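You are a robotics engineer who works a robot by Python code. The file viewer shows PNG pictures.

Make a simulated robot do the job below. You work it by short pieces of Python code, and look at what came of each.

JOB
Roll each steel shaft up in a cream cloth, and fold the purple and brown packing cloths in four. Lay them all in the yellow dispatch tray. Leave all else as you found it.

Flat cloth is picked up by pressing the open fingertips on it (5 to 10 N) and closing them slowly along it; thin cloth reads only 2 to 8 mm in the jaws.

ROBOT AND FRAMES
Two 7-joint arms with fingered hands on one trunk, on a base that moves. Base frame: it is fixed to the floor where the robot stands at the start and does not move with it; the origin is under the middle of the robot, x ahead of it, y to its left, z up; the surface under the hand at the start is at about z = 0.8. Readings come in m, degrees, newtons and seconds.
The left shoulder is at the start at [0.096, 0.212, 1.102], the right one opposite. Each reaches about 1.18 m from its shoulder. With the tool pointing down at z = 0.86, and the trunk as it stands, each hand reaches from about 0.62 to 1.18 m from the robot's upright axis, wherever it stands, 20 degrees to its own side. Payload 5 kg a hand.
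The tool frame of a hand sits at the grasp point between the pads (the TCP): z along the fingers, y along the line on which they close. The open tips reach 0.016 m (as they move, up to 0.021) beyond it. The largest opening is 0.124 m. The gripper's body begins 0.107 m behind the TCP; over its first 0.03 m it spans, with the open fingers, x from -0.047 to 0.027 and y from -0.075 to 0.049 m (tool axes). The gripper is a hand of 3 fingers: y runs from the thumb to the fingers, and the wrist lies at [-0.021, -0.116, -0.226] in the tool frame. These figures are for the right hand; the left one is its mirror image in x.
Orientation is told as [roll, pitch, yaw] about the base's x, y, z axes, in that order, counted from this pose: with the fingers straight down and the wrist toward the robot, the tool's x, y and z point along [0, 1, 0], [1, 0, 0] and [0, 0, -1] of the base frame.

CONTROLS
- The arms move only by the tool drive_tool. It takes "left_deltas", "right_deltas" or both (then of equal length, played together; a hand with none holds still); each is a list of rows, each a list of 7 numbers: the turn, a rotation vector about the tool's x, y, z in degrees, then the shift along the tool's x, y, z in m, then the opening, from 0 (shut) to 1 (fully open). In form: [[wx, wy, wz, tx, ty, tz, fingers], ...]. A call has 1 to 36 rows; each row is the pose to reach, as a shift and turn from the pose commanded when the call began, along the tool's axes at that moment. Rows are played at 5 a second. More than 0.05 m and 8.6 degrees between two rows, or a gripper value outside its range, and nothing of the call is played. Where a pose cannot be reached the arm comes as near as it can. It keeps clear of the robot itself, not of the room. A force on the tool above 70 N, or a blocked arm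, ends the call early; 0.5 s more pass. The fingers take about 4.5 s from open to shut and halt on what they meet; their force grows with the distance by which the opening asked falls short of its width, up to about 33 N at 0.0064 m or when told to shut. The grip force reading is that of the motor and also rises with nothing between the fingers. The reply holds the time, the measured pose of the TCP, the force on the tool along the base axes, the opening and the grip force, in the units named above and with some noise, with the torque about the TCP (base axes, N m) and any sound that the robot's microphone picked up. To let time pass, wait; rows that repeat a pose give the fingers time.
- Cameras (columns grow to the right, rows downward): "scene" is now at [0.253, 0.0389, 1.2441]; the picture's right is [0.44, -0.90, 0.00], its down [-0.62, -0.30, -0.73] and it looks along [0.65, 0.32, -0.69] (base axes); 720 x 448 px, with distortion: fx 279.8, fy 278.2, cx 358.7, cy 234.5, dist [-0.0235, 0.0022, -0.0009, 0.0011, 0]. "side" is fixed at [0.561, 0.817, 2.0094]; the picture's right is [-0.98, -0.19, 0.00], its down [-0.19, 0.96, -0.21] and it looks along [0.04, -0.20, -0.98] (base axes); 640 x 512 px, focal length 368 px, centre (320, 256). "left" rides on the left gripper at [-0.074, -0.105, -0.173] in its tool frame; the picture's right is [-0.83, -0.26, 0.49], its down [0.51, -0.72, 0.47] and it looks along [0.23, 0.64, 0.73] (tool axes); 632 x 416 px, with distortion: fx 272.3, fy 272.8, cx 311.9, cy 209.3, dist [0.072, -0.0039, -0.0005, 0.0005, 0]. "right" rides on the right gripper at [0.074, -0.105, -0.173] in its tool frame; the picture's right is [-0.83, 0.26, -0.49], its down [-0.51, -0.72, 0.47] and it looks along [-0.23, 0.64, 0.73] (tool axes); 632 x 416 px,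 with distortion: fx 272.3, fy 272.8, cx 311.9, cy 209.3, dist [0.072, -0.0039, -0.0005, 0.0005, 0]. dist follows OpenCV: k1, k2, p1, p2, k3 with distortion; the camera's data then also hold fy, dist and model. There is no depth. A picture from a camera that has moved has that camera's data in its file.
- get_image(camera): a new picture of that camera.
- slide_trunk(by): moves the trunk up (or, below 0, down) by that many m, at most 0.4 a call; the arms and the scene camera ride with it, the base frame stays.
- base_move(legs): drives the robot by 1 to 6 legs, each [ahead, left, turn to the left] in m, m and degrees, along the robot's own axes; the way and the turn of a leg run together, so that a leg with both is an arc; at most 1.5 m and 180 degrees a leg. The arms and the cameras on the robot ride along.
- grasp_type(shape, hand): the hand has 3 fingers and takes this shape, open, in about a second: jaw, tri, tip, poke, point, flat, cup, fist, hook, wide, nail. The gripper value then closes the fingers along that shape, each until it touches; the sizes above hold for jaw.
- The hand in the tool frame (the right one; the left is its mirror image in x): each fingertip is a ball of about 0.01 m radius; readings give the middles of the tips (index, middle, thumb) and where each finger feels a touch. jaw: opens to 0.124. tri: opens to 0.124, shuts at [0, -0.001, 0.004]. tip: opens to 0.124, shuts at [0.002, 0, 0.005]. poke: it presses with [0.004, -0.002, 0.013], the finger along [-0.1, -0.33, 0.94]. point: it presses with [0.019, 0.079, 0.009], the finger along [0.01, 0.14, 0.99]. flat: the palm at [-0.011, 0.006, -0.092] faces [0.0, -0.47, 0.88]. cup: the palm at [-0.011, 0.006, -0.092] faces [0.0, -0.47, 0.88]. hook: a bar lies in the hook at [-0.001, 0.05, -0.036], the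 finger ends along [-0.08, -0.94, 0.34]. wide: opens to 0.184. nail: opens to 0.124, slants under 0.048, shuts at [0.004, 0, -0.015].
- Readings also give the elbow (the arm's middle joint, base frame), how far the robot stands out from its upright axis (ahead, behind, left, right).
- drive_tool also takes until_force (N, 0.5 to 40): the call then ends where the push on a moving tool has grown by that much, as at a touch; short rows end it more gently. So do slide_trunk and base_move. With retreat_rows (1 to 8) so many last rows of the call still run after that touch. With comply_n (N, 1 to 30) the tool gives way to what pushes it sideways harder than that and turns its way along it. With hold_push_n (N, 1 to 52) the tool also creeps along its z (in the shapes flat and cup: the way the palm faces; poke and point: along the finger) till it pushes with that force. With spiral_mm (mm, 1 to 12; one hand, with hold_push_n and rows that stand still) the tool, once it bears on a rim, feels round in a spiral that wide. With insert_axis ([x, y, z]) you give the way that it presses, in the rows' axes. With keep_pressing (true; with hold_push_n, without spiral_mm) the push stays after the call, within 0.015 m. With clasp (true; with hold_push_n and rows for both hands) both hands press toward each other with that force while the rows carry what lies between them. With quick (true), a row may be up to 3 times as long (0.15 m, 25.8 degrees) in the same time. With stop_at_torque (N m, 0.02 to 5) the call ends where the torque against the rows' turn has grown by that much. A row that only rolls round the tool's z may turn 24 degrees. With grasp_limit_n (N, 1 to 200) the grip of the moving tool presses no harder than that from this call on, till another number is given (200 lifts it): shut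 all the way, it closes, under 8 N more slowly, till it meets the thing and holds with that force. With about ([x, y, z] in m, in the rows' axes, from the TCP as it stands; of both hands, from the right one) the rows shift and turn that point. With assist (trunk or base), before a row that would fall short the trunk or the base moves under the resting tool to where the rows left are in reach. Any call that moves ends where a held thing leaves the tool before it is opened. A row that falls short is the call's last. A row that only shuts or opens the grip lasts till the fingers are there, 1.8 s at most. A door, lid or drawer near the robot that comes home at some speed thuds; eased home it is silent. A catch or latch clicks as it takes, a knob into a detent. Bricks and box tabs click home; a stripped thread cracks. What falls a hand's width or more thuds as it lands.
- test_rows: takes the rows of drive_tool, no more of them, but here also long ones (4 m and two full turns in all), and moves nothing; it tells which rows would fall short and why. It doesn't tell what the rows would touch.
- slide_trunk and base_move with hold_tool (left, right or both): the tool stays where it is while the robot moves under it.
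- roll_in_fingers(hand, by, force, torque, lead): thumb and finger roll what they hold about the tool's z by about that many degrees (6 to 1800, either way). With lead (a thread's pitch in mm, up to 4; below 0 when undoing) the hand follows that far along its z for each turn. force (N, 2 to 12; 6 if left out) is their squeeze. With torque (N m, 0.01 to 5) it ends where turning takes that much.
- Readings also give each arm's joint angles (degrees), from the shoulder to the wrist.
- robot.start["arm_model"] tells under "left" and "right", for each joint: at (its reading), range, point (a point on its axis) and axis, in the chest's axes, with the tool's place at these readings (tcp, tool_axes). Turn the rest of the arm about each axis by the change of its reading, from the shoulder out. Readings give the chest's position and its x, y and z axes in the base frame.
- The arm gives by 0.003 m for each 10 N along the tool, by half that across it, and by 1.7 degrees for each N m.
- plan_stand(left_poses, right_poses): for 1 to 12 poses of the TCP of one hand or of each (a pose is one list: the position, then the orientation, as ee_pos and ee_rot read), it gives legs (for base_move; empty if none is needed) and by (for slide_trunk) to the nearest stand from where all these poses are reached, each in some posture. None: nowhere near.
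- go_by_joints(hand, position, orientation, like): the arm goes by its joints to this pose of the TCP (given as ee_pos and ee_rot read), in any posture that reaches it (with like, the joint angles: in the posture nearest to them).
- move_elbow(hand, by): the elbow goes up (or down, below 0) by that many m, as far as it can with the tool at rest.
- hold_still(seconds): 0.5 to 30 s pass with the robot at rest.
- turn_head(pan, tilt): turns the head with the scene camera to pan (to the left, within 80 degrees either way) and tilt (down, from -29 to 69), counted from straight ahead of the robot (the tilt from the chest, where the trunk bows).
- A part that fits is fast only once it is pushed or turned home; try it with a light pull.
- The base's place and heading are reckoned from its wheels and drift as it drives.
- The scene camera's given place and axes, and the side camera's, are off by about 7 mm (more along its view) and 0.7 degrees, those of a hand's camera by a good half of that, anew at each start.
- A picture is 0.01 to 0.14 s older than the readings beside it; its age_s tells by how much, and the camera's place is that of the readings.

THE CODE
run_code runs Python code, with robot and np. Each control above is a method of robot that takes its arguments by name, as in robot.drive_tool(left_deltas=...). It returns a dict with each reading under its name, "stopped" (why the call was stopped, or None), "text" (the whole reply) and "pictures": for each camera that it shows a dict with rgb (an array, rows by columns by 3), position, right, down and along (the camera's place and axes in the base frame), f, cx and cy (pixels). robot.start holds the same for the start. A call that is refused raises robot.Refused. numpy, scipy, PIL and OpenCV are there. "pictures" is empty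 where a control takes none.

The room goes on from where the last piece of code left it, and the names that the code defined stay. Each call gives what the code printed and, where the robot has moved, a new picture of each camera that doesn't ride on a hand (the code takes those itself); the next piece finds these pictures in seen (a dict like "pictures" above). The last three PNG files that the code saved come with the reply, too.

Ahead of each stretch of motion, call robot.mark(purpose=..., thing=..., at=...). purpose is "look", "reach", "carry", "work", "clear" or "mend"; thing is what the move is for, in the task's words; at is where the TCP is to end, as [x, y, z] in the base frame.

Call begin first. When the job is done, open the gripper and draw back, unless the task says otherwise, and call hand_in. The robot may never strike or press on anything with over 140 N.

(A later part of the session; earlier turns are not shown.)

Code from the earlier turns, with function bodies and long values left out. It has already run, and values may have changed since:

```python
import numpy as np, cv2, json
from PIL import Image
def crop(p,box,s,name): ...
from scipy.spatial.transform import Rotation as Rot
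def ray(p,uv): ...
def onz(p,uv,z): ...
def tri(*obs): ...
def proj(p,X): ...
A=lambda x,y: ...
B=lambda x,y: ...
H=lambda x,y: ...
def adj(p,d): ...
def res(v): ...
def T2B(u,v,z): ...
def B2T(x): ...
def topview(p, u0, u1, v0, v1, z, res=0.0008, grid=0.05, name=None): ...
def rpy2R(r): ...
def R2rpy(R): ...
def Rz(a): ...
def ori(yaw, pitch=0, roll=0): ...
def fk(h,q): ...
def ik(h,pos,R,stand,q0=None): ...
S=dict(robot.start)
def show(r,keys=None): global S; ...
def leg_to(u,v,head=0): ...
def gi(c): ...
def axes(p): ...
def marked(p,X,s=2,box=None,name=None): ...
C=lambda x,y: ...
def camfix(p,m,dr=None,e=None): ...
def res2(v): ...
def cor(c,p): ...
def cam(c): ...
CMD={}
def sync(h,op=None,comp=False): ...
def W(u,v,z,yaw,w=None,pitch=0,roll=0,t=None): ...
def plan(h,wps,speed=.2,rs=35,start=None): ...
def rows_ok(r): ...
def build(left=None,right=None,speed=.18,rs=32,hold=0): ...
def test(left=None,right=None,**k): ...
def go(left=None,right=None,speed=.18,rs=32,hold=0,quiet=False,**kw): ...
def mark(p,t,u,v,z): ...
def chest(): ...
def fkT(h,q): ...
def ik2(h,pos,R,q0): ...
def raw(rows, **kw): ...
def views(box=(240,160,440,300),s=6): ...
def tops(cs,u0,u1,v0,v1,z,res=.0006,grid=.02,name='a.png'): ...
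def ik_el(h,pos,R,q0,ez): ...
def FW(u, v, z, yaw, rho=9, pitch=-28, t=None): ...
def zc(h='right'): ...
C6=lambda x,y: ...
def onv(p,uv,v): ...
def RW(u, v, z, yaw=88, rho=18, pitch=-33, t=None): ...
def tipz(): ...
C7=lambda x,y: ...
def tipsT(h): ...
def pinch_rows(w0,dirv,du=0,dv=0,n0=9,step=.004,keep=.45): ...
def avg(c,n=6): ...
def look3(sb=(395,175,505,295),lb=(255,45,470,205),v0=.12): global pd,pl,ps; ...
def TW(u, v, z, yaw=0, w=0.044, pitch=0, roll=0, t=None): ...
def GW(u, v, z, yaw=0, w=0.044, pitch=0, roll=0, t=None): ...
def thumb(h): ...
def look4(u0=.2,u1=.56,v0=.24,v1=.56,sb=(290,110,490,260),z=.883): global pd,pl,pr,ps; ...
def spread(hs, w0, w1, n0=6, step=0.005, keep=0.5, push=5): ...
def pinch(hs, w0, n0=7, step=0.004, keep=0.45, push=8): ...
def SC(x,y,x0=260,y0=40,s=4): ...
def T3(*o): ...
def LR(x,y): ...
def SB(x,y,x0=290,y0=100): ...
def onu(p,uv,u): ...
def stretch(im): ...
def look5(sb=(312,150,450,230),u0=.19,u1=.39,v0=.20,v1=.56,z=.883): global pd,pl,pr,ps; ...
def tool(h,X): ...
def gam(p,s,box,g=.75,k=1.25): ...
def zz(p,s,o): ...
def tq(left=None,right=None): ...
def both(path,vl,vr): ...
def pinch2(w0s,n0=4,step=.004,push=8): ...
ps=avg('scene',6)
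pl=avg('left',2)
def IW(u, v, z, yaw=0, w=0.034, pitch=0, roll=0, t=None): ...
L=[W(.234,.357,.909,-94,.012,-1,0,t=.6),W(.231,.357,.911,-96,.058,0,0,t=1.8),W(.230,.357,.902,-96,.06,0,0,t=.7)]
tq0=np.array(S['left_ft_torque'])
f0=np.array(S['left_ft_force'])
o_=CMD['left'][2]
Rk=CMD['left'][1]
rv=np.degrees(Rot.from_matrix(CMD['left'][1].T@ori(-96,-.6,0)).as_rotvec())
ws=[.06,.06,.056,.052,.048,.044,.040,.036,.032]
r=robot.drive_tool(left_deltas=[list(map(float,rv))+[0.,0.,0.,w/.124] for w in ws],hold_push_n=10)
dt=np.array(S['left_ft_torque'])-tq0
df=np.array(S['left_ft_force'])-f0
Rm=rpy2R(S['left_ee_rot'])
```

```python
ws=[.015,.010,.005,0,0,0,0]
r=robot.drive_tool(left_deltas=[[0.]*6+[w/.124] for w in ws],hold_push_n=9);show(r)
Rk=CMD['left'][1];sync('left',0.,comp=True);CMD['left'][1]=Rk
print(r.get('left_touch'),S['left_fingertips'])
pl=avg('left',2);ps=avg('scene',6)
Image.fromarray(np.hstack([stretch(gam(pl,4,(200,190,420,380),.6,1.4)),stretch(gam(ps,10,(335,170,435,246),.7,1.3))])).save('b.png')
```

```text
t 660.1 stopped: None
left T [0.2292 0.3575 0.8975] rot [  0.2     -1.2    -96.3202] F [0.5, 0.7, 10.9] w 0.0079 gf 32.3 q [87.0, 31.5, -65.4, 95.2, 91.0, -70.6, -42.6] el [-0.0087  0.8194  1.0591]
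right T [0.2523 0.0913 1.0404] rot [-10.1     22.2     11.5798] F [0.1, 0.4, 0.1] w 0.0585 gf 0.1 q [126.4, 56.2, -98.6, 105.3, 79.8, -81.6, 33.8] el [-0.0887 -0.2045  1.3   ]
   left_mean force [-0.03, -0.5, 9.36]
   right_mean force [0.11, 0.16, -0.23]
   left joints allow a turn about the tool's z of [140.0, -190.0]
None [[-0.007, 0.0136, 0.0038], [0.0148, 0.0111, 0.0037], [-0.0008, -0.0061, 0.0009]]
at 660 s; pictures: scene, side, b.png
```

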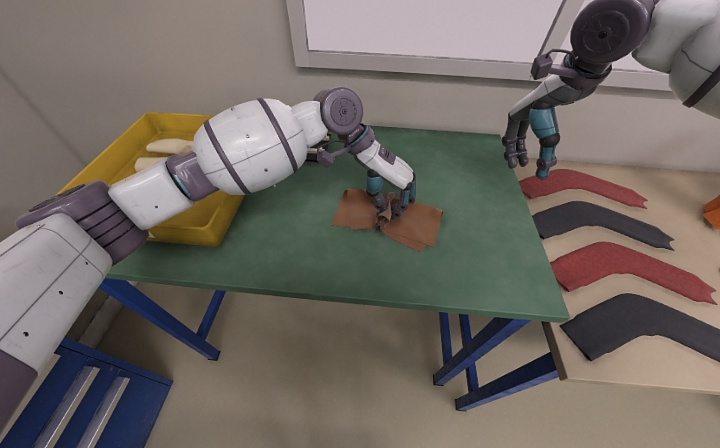

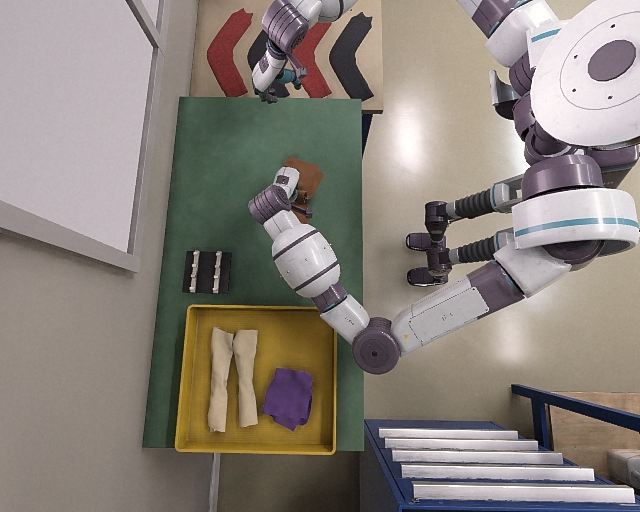

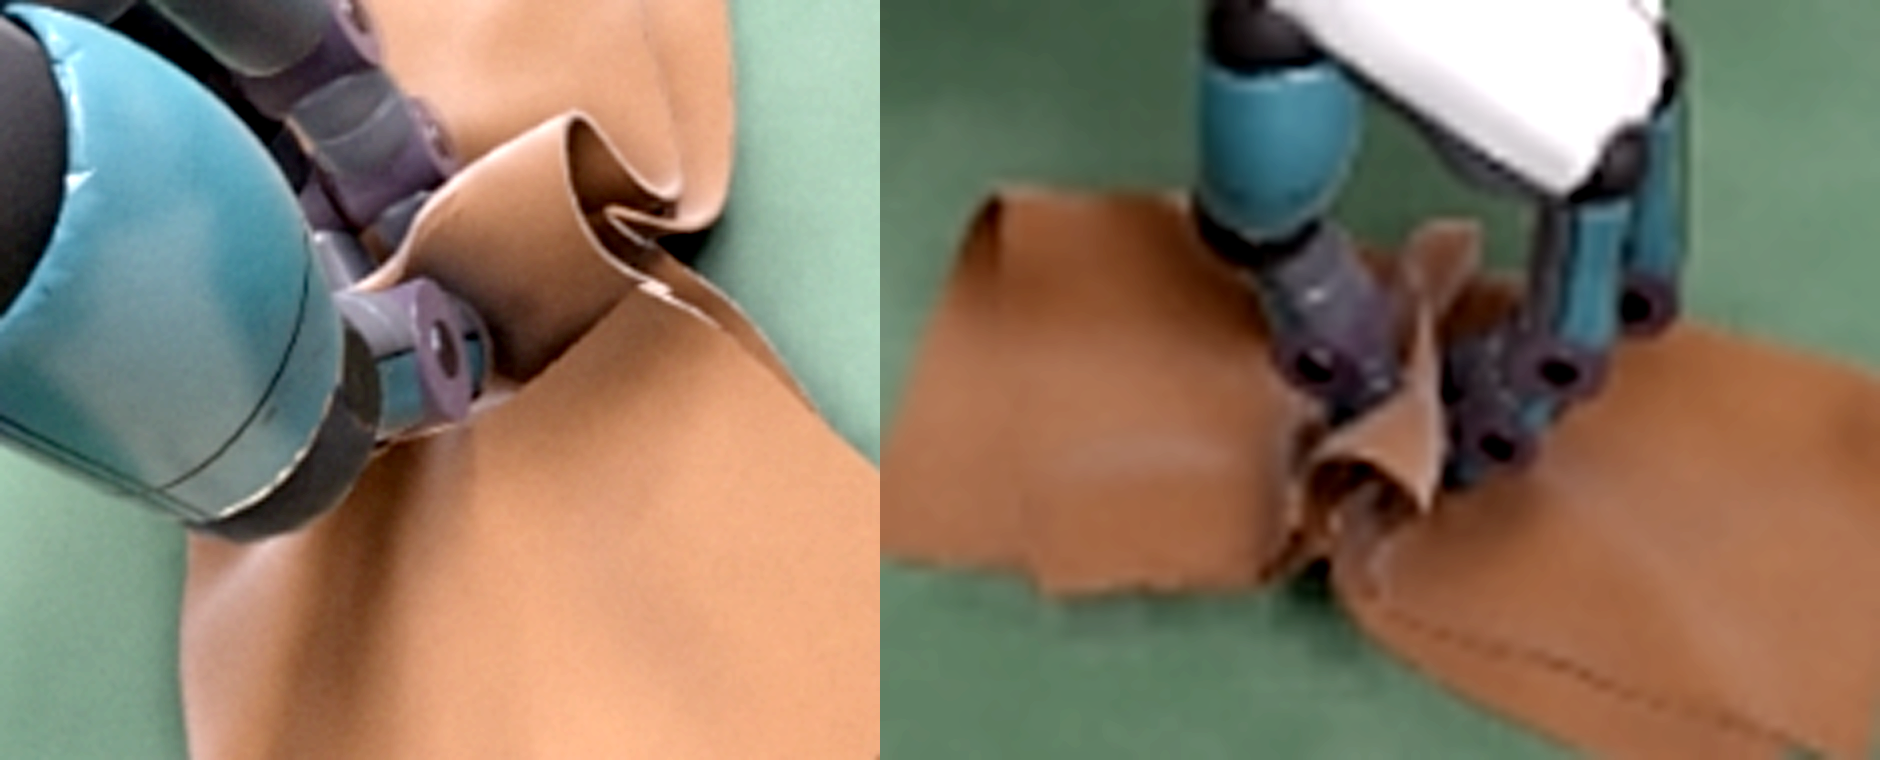

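```python
mark('work','brown packing cloth',.229,.38,1.06)
r=go([W(.229,.3575,.915,-96,0,-.5,0,t=.7),W(.229,.3575,.95,-96,0,0,0,t=.9)])
pl=avg('left',2);ps=avg('scene',6);pr=avg('right',2)
Image.fromarray(np.hstack([stretch(gam(pl,3,(160,130,460,400),.6,1.4)),stretch(gam(ps,8,(325,150,445,251),.7,1.3))[:810].repeat(1,0)[:808] if False else stretch(gam(ps,7.5,(325,143,445,251),.7,1.3))])).save('b.png')
Image.fromarray(stretch(gam(pr,3,(0,0,300,300),.7,1.3))).save('c.png')
```

```text
t 662.4 stopped: None
left T [0.2294 0.358  0.9475] rot [  0.1     -0.3    -96.2202] F [0.4, -0.4, -0.1] w 0.0029 gf 32.7 q [90.1, 31.4, -63.8, 96.8, 92.2, -74.1, -39.3] el [0.0024 0.8185 1.0811]
right T [0.2533 0.091  1.0396] rot [-10.1     22.2     11.5798] F [0.4, 0.3, -0.5] w 0.0585 gf 0.1 q [126.4, 56.2, -98.6, 105.3, 79.8, -81.6, 33.8] el [-0.0887 -0.2045  1.3   ]
   left joints allow a turn about the tool's z of [140.0, -190.0]
at 662 s; pictures: scene, side, b.png, c.png
```

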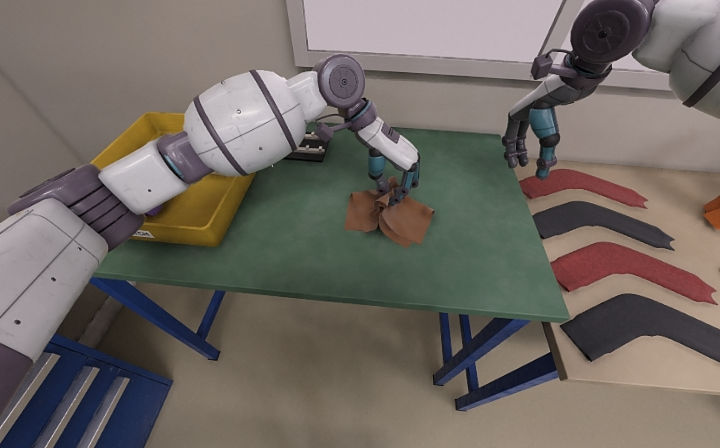

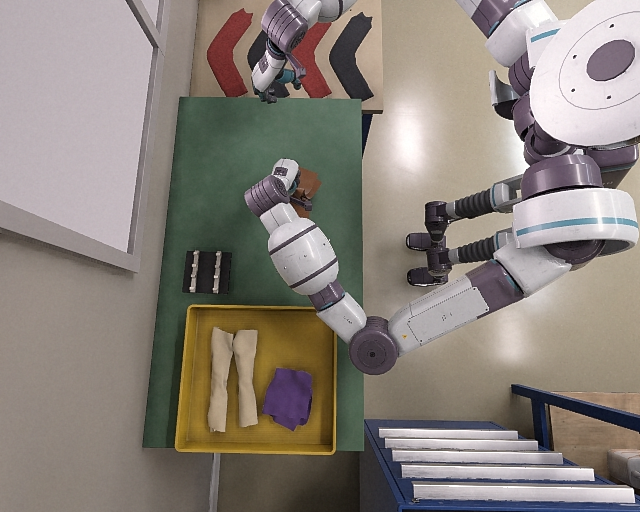

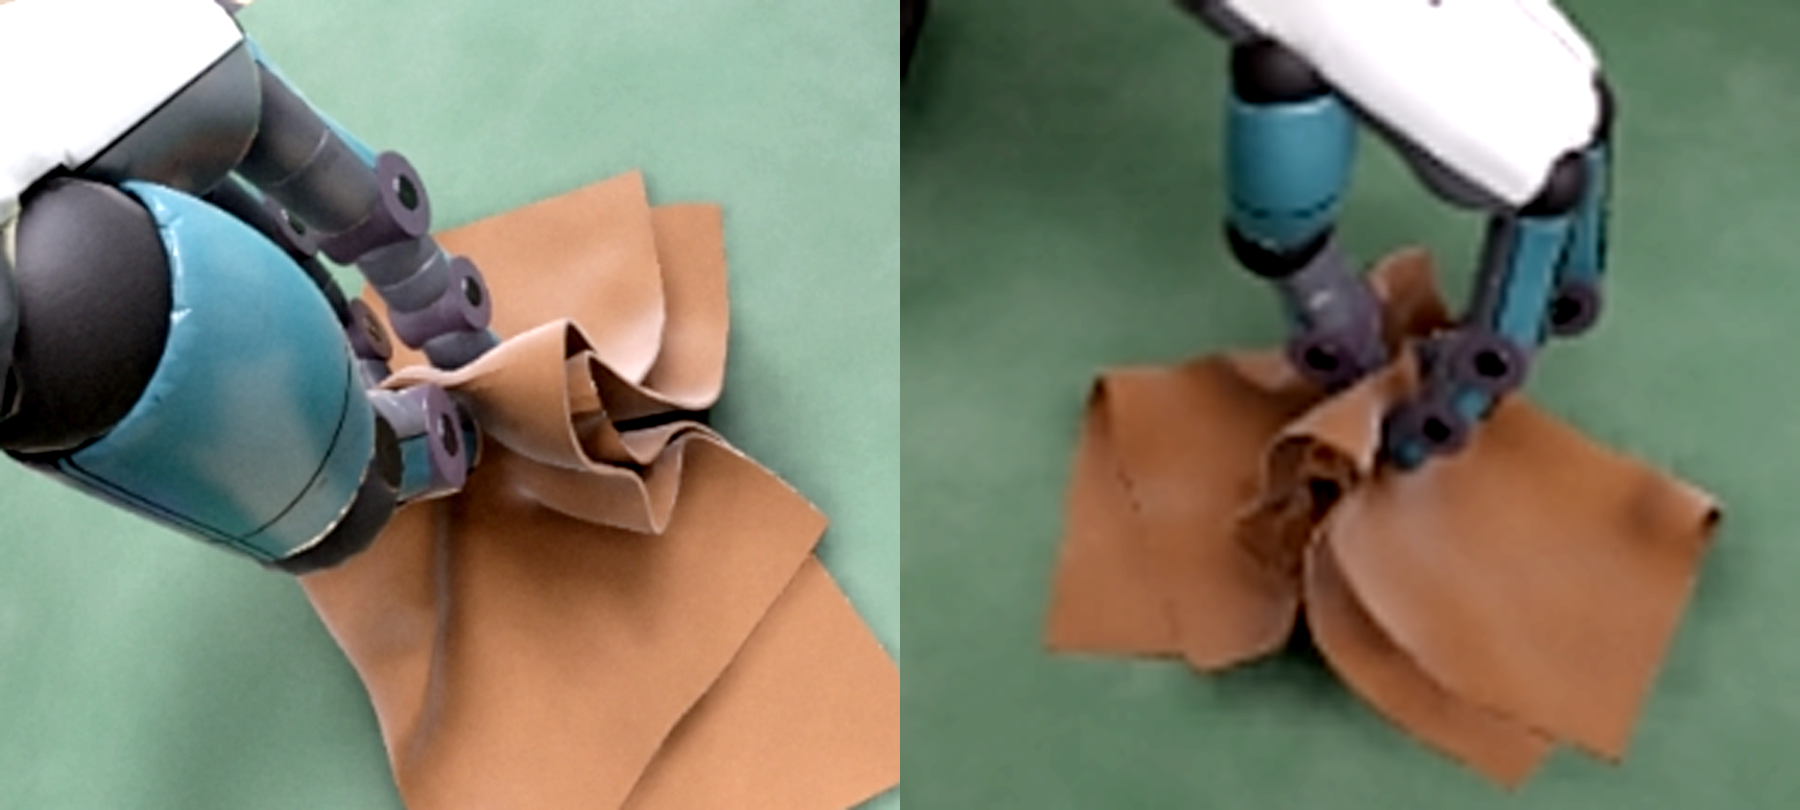

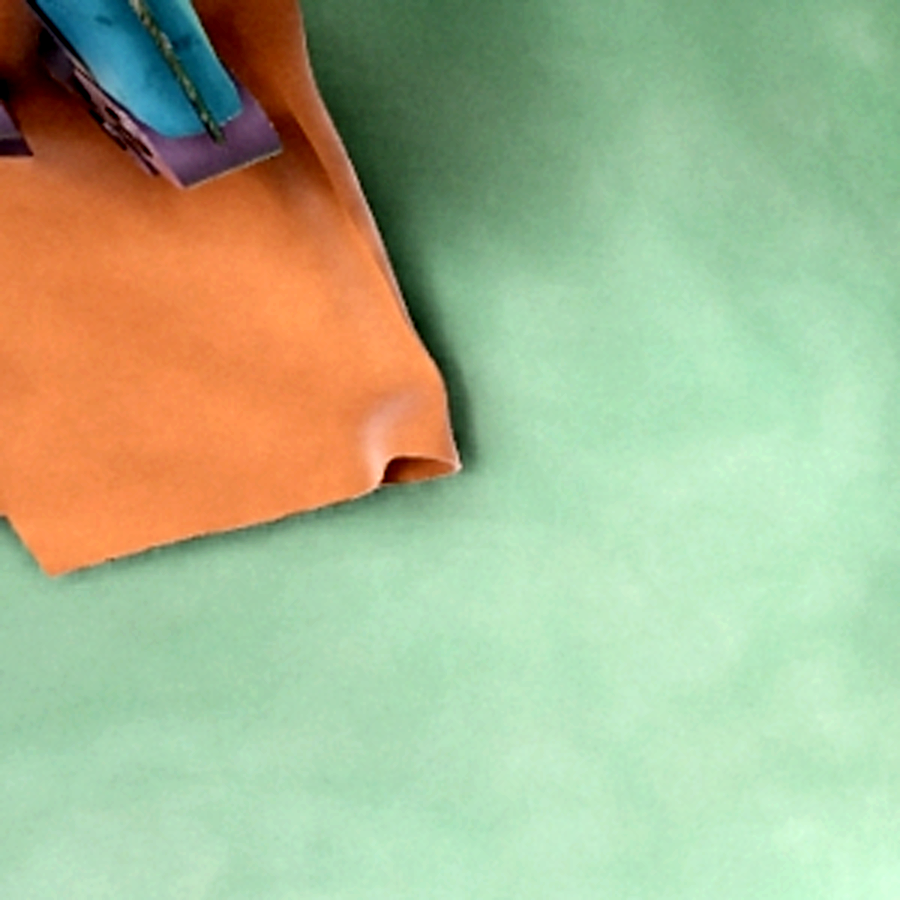

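```python
r=go([W(.229,.36,1.02,-95,0,0,0,t=1.1),W(.229,.37,1.075,-93,0,0,0,t=1.0)])
pl=avg('left',2);ps=avg('scene',6);pr=avg('right',2);pd=avg('side',4)
Image.fromarray(np.hstack([stretch(gam(pl,3,(160,130,460,400),.6,1.4)),stretch(gam(ps,7.5,(325,123,445,231),.7,1.3))])).save('b.png')
Image.fromarray(stretch(gam(pr,3,(0,0,300,300),.7,1.3))).save('c.png')
```

```text
t 665.1 stopped: None
left T [0.2291 0.3707 1.0719] rot [  0.      -0.3    -93.2202] F [0.6, -0.4, -0.4] w 0.0029 gf 32.9 q [98.5, 32.4, -60.4, 98.9, 97.3, -79.6, -31.3] el [0.0191 0.8265 1.143 ]
right T [0.2533 0.091  1.0394] rot [-10.1     22.2     11.5798] F [0.0, 0.1, 0.1] w 0.0585 gf 0.1 q [126.4, 56.2, -98.6, 105.3, 79.8, -81.6, 33.8] el [-0.0887 -0.2045  1.3   ]
   left joints allow a turn about the tool's z of [140.0, -190.0]
at 666 s; pictures: scene, side, b.png, c.png
```

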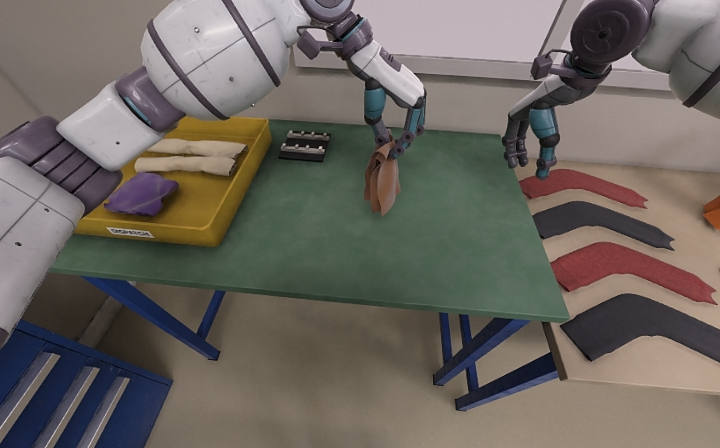

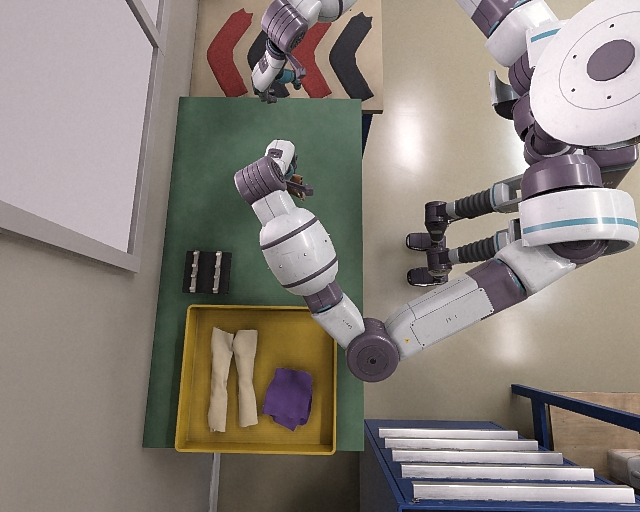

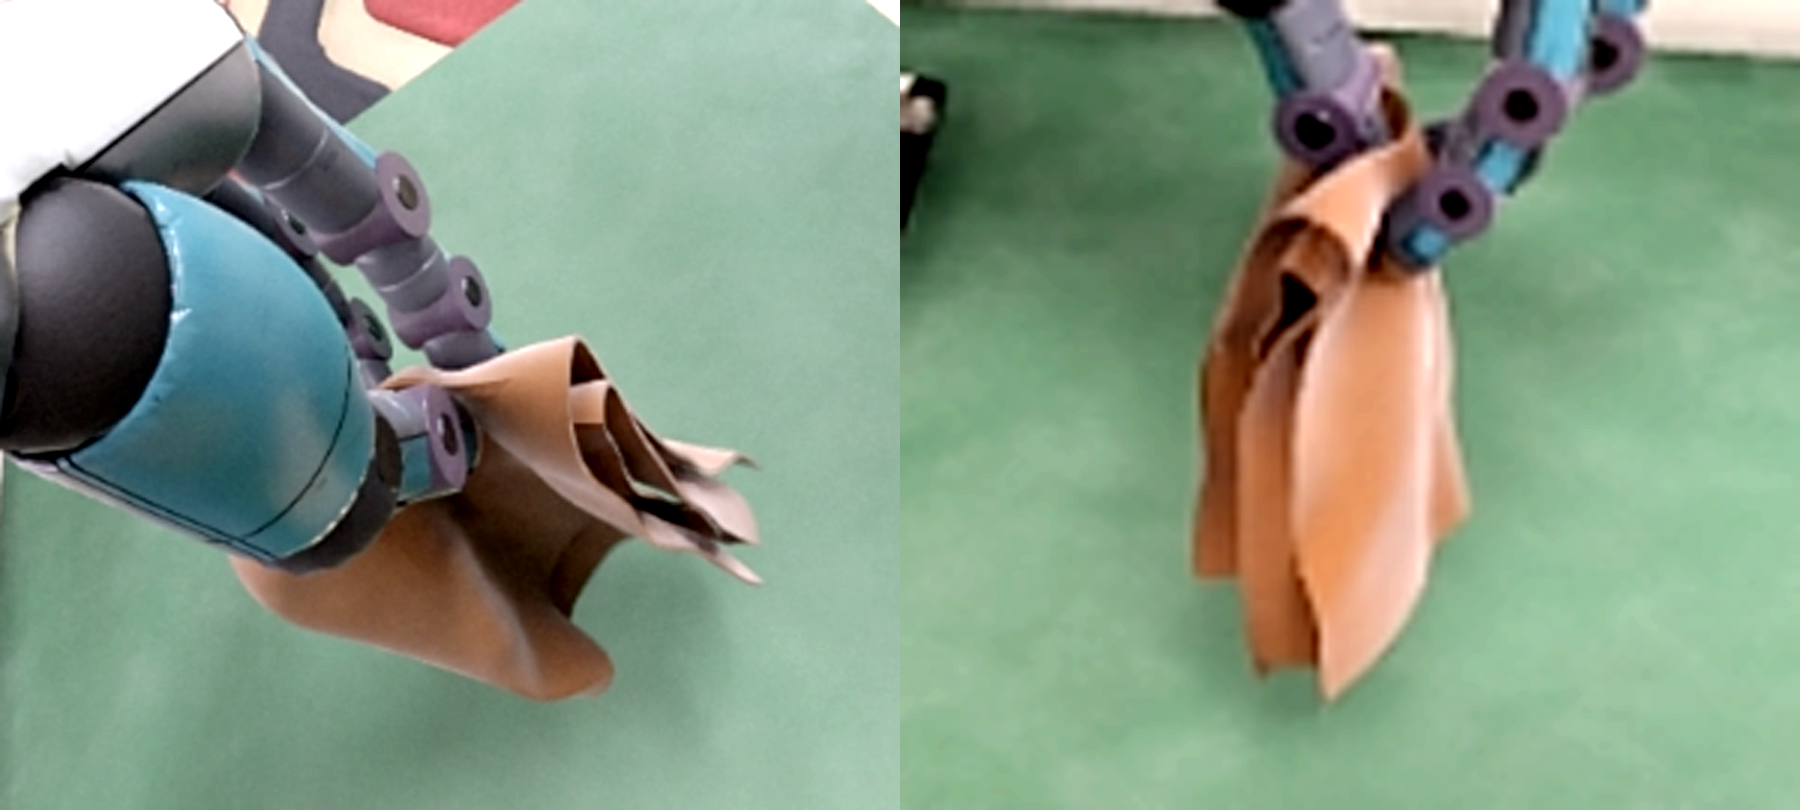

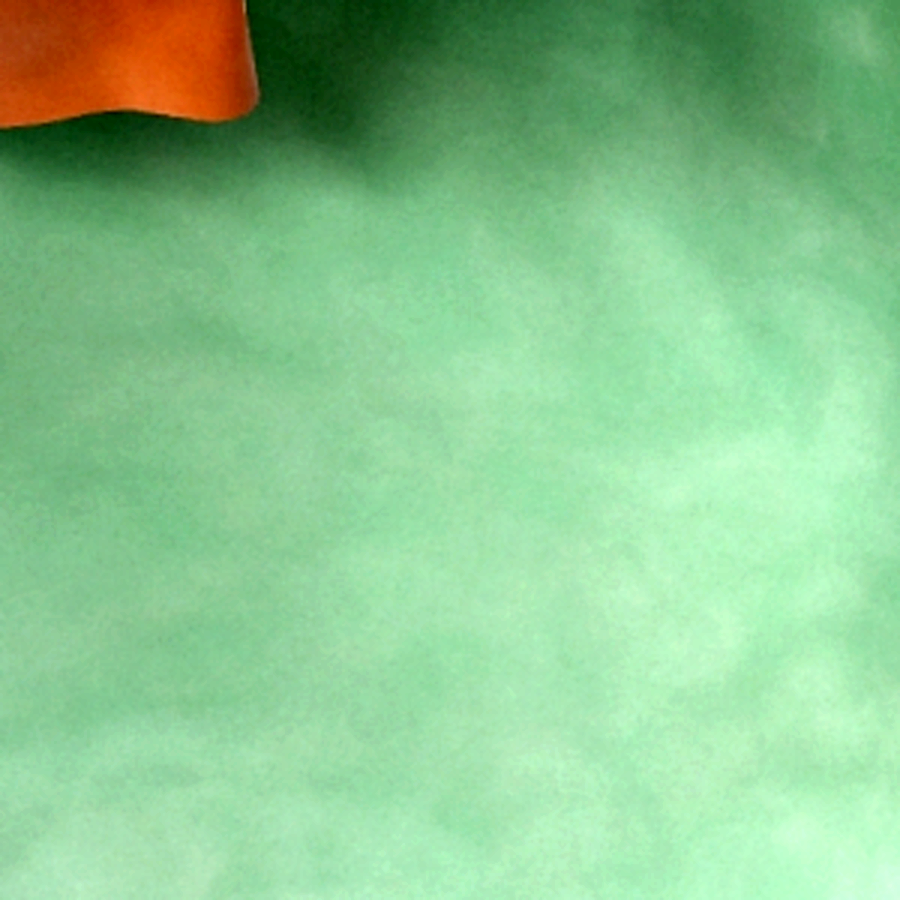

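```python
a=zz(pl,3,(160,130));b=zz(ps,7.5,(325,123))
for nm,x in (('f-out',(762,467)),('f-in',(757,545)),('t',(762,583))):
    for y in ((425,700),(362,675),(295,577)):
        print(nm,y,end=' ');T3(a(*x),b(*y))
Image.fromarray(stretch(gam(pr,2,(0,0,316,208),.7,1.3))).save('a.png')
Image.fromarray(topview(pd,.05,.55,.68,1.15,.886,.0005,.02)).save('b.png')
def lay(v,yaw,pm=30):
    return [W(.145,v,1.075,yaw,0,12,0,t=1),W(.150,v,1.04,yaw,0,17,0,t=.8),W(.175,v,1.012,yaw,0,20,0,t=.7),W(.22,v,.965,yaw,0,25,0,t=1.),W(.272,v,.917,yaw,0,pm,0,t=1.1)]
C=[W(.225,.47,1.135,-75,0,0,0,t=1.1),W(.19,.68,1.145,-32,0,3,0,t=1.6),W(.155,.81,1.125,-3,0,8,0,t=1.4)]
print(tq(C+lay(.822,0)))
```

```text
f-out (425, 700) [0.1706 0.374  0.9419] [0.0003 0.0003]
f-out (362, 675) [0.1675 0.3866 0.9585] [0.0072 0.0072]
f-out (295, 577) [0.1648 0.4038 1.    ] [0.0102 0.0102]
f-in (425, 700) [0.1906 0.3803 0.9152] [0.0074 0.0074]
f-in (362, 675) [0.1868 0.3928 0.9327] [0.0004 0.0004]
f-in (295, 577) [0.1813 0.4097 0.9794] [0.0045 0.0045]
t (425, 700) [0.1981 0.3845 0.9048] [0.0122 0.0122]
t (362, 675) [0.1943 0.3969 0.922 ] [0.004 0.004]
t (295, 577) [0.1878 0.4134 0.9706] [0.0009 0.0009]
44 every row is in reach
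at 666 s; pictures: scene, side, a.png, b.png
```

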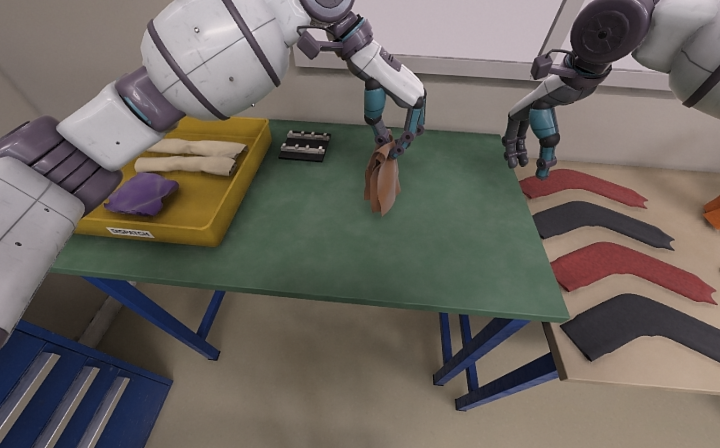

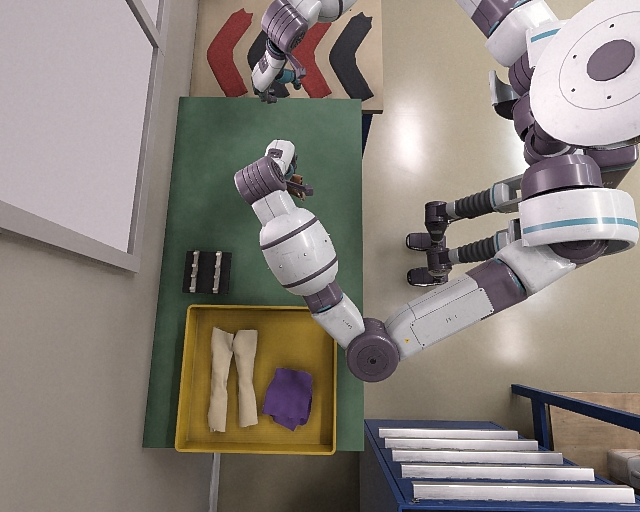

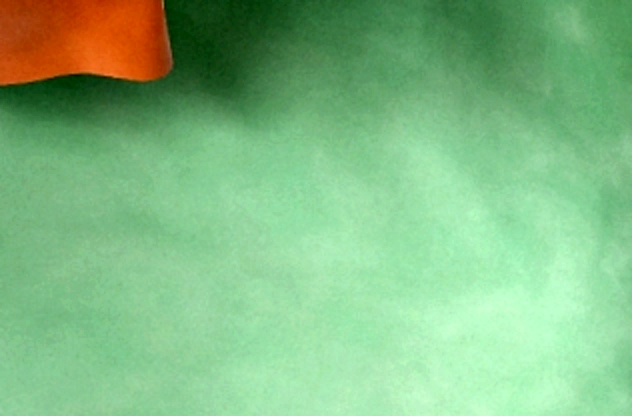

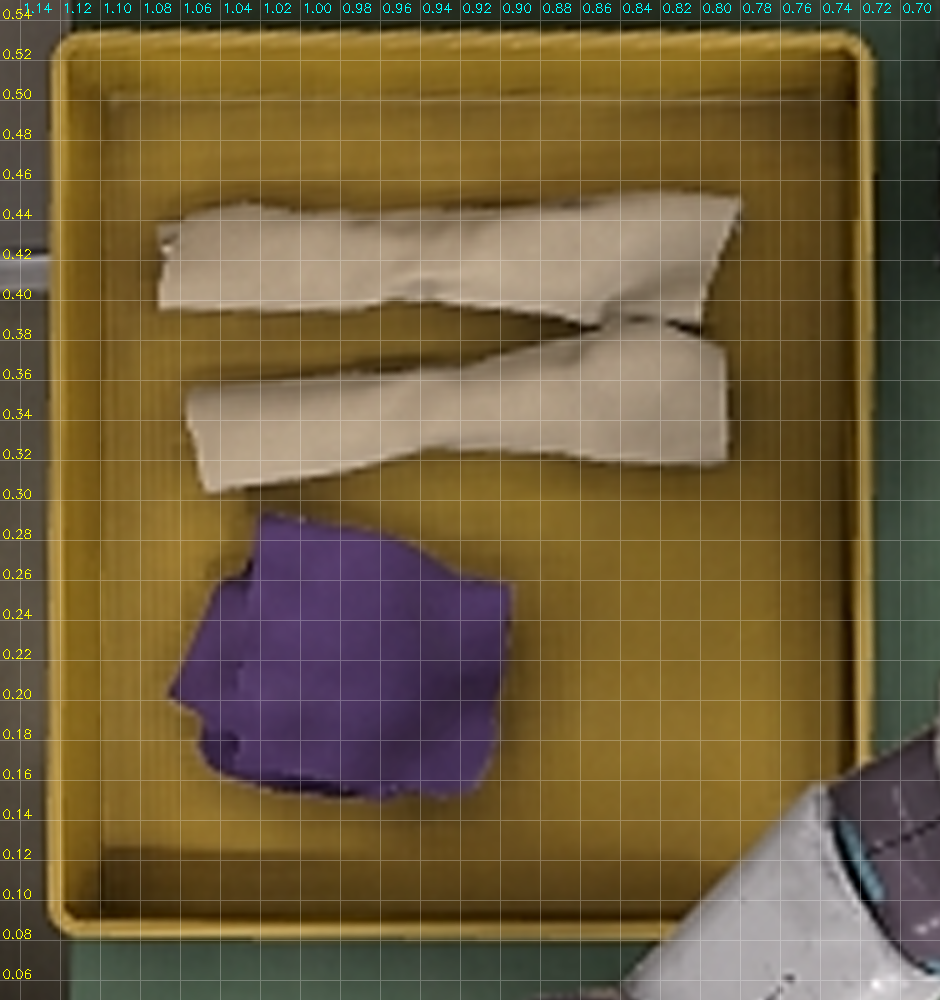

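```python
mark('carry','brown packing cloth',.278,.828,.917)
C=[W(.225,.48,1.135,-72,0,0,0,t=1.2),W(.195,.69,1.148,-32,0,0,0,t=1.6),W(.176,.815,1.135,-5,0,1,0,t=1.4),W(.172,.828,1.075,0,0,2,0,t=1.2)]
print(tq(C))
r=go(C)
pl=avg('left',2);ps=avg('scene',6);pd=avg('side',4)
Image.fromarray(np.hstack([stretch(gam(pl,2,(100,0,560,416),.6,1.4)),stretch(gam(ps,4,(60,70,270,278),.7,1.3))])).save('b.png')
Image.fromarray(topview(pd,.05,.45,.68,1.10,.886,.0005,.02)).save('c.png')
```

```text
27 every row is in reach
t 671.6 stopped: None
left T [0.1746 0.8294 1.0695] rot [-0.3     2.     -0.3202] F [0.6, -0.5, -0.1] w 0.002 gf 33.0 q [88.2, 84.7, -54.7, 120.0, 71.8, -68.8, 36.5] el [-0.3142  1.0689  1.2381]
right T [0.2533 0.0912 1.0395] rot [-10.1     22.2     11.5798] F [0.0, 0.1, 0.1] w 0.0585 gf 0.1 q [126.3, 56.2, -98.7, 105.3, 79.7, -81.5, 33.8] el [-0.0888 -0.2047  1.3009]
   left joints allow a turn about the tool's z of [200.0, -140.0]
!! off left [ 0.0024  0.0018 -0.0055] 0.431068459723569
at 673 s; pictures: scene, side, b.png, c.png
```

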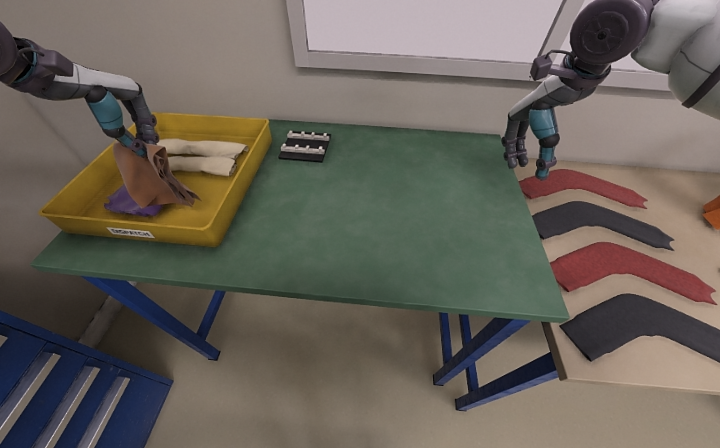

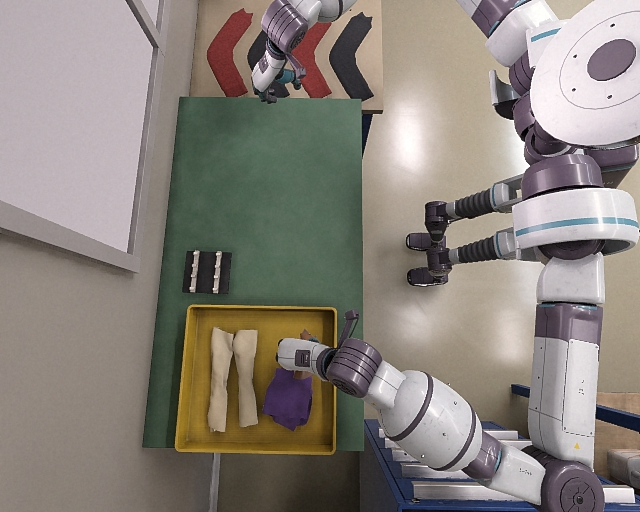

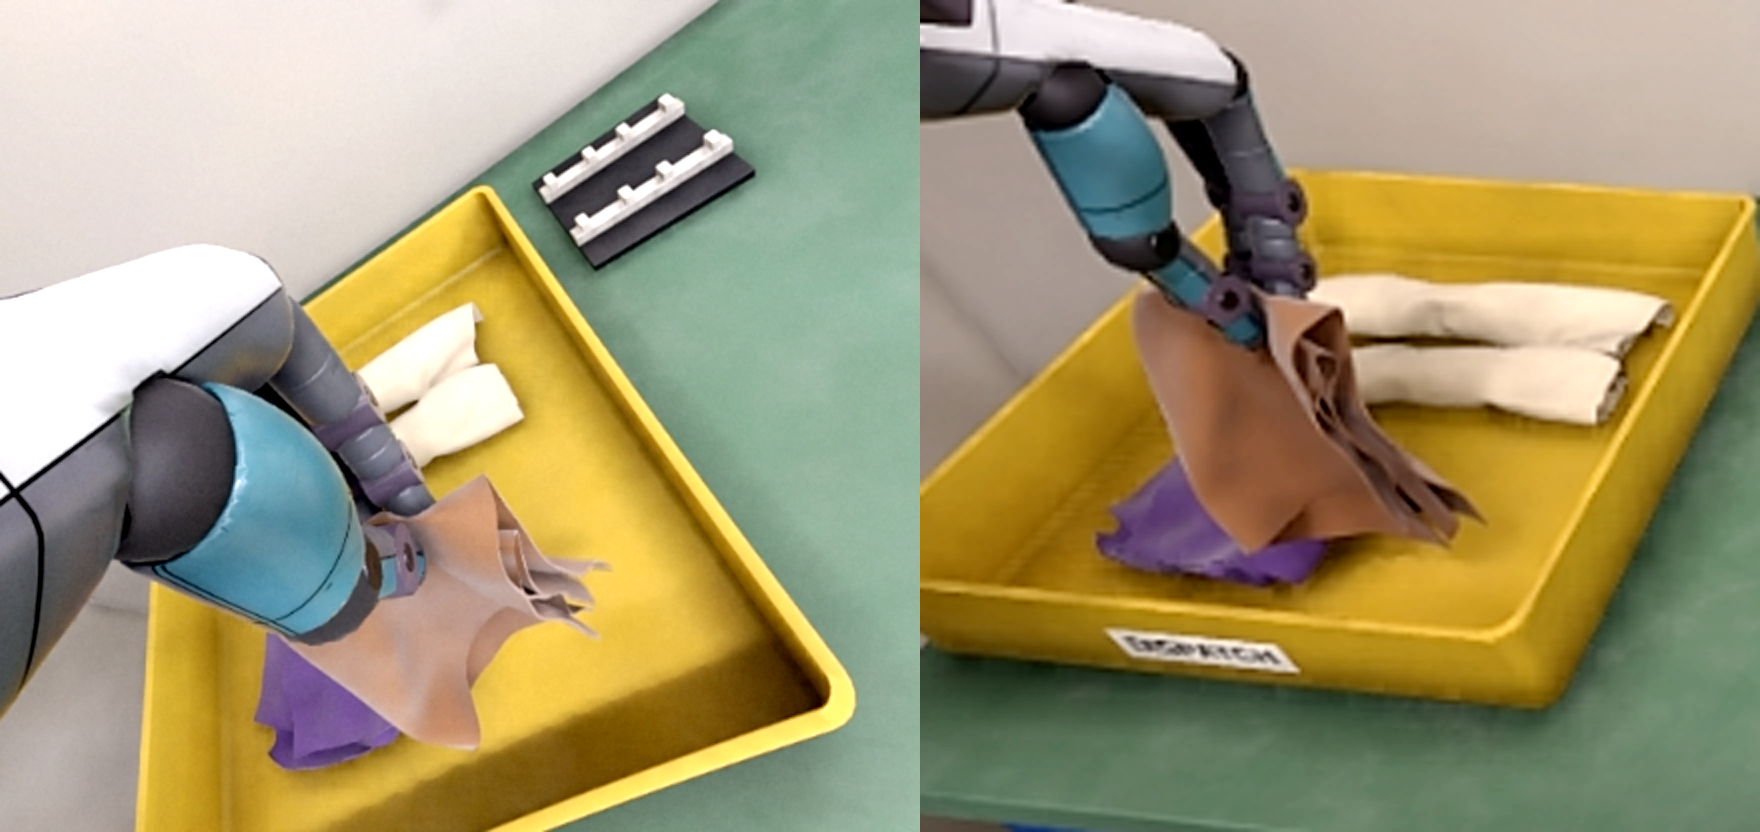

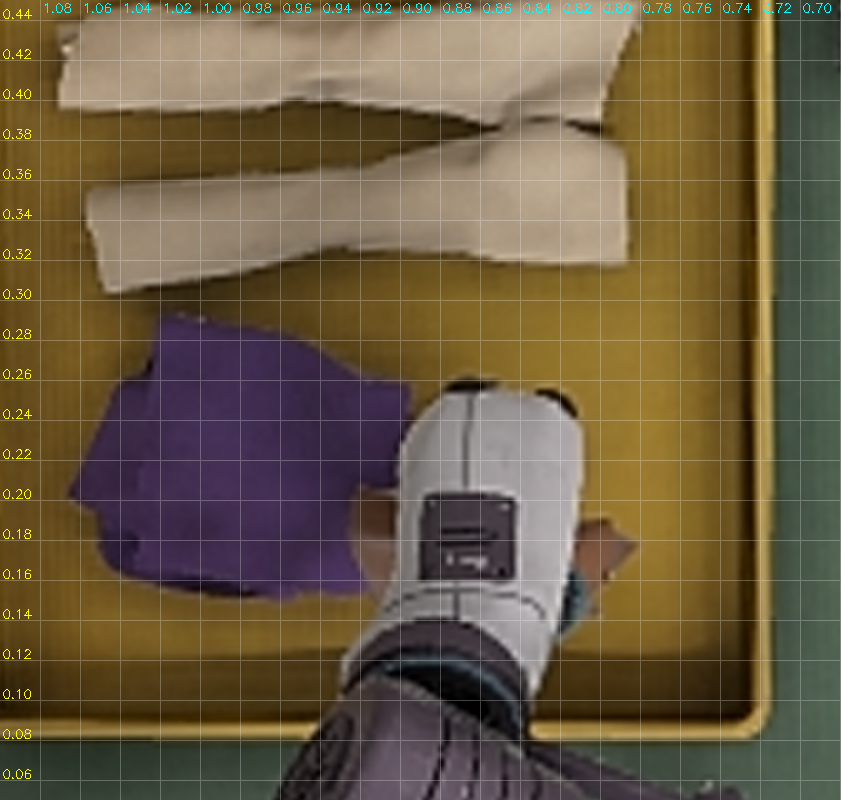

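```python
v=.822
C=[W(.150,v+.002,1.048,0,0,9,0,t=.9),W(.163,v,1.020,0,0,12,0,t=.7),W(.193,v,1.001,0,0,15,0,t=.7),W(.236,v,.962,0,0,20,0,t=1.0),W(.277,v,.921,0,0,24,0,t=1.1)]
print(tq(C))
r=go(C)
print(tipsT('left'))
pl=avg('left',2);ps=avg('scene',6);pd=avg('side',4)
Image.fromarray(np.hstack([stretch(gam(pl,2,(100,0,560,416),.6,1.4)),stretch(gam(ps,6,(100,110,250,249),.7,1.3))[:832]])).save('b.png')
Image.fromarray(np.hstack([topview(p,.08,.42,.70,1.00,.888,.0004,.02) for p in (pl,pd)])).save('c.png')
```

```text
22 every row is in reach
t 680.7 stopped: None
left T [0.2766 0.8209 0.9216] rot [-0.2    23.7    -0.4202] F [1.0, -0.4, 0.0] w 0.0016 gf 33.3 q [89.2, 61.4, -62.0, 90.8, 72.0, -82.0, 25.3] el [-0.1517  1.0012  1.151 ]
right T [0.2532 0.0911 1.0396] rot [-10.1     22.2     11.5798] F [0.0, 0.4, 0.3] w 0.0585 gf 0.1 q [126.4, 56.2, -98.6, 105.3, 79.8, -81.6, 33.8] el [-0.0886 -0.2046  1.3001]
   left joints allow a turn about the tool's z of [110.0, -140.0]
[[0.2845 0.8163 0.9137]
 [0.2854 0.8378 0.9124]
 [0.272  0.8282 0.923 ]]
at 682 s; pictures: scene, side, b.png, c.png
```

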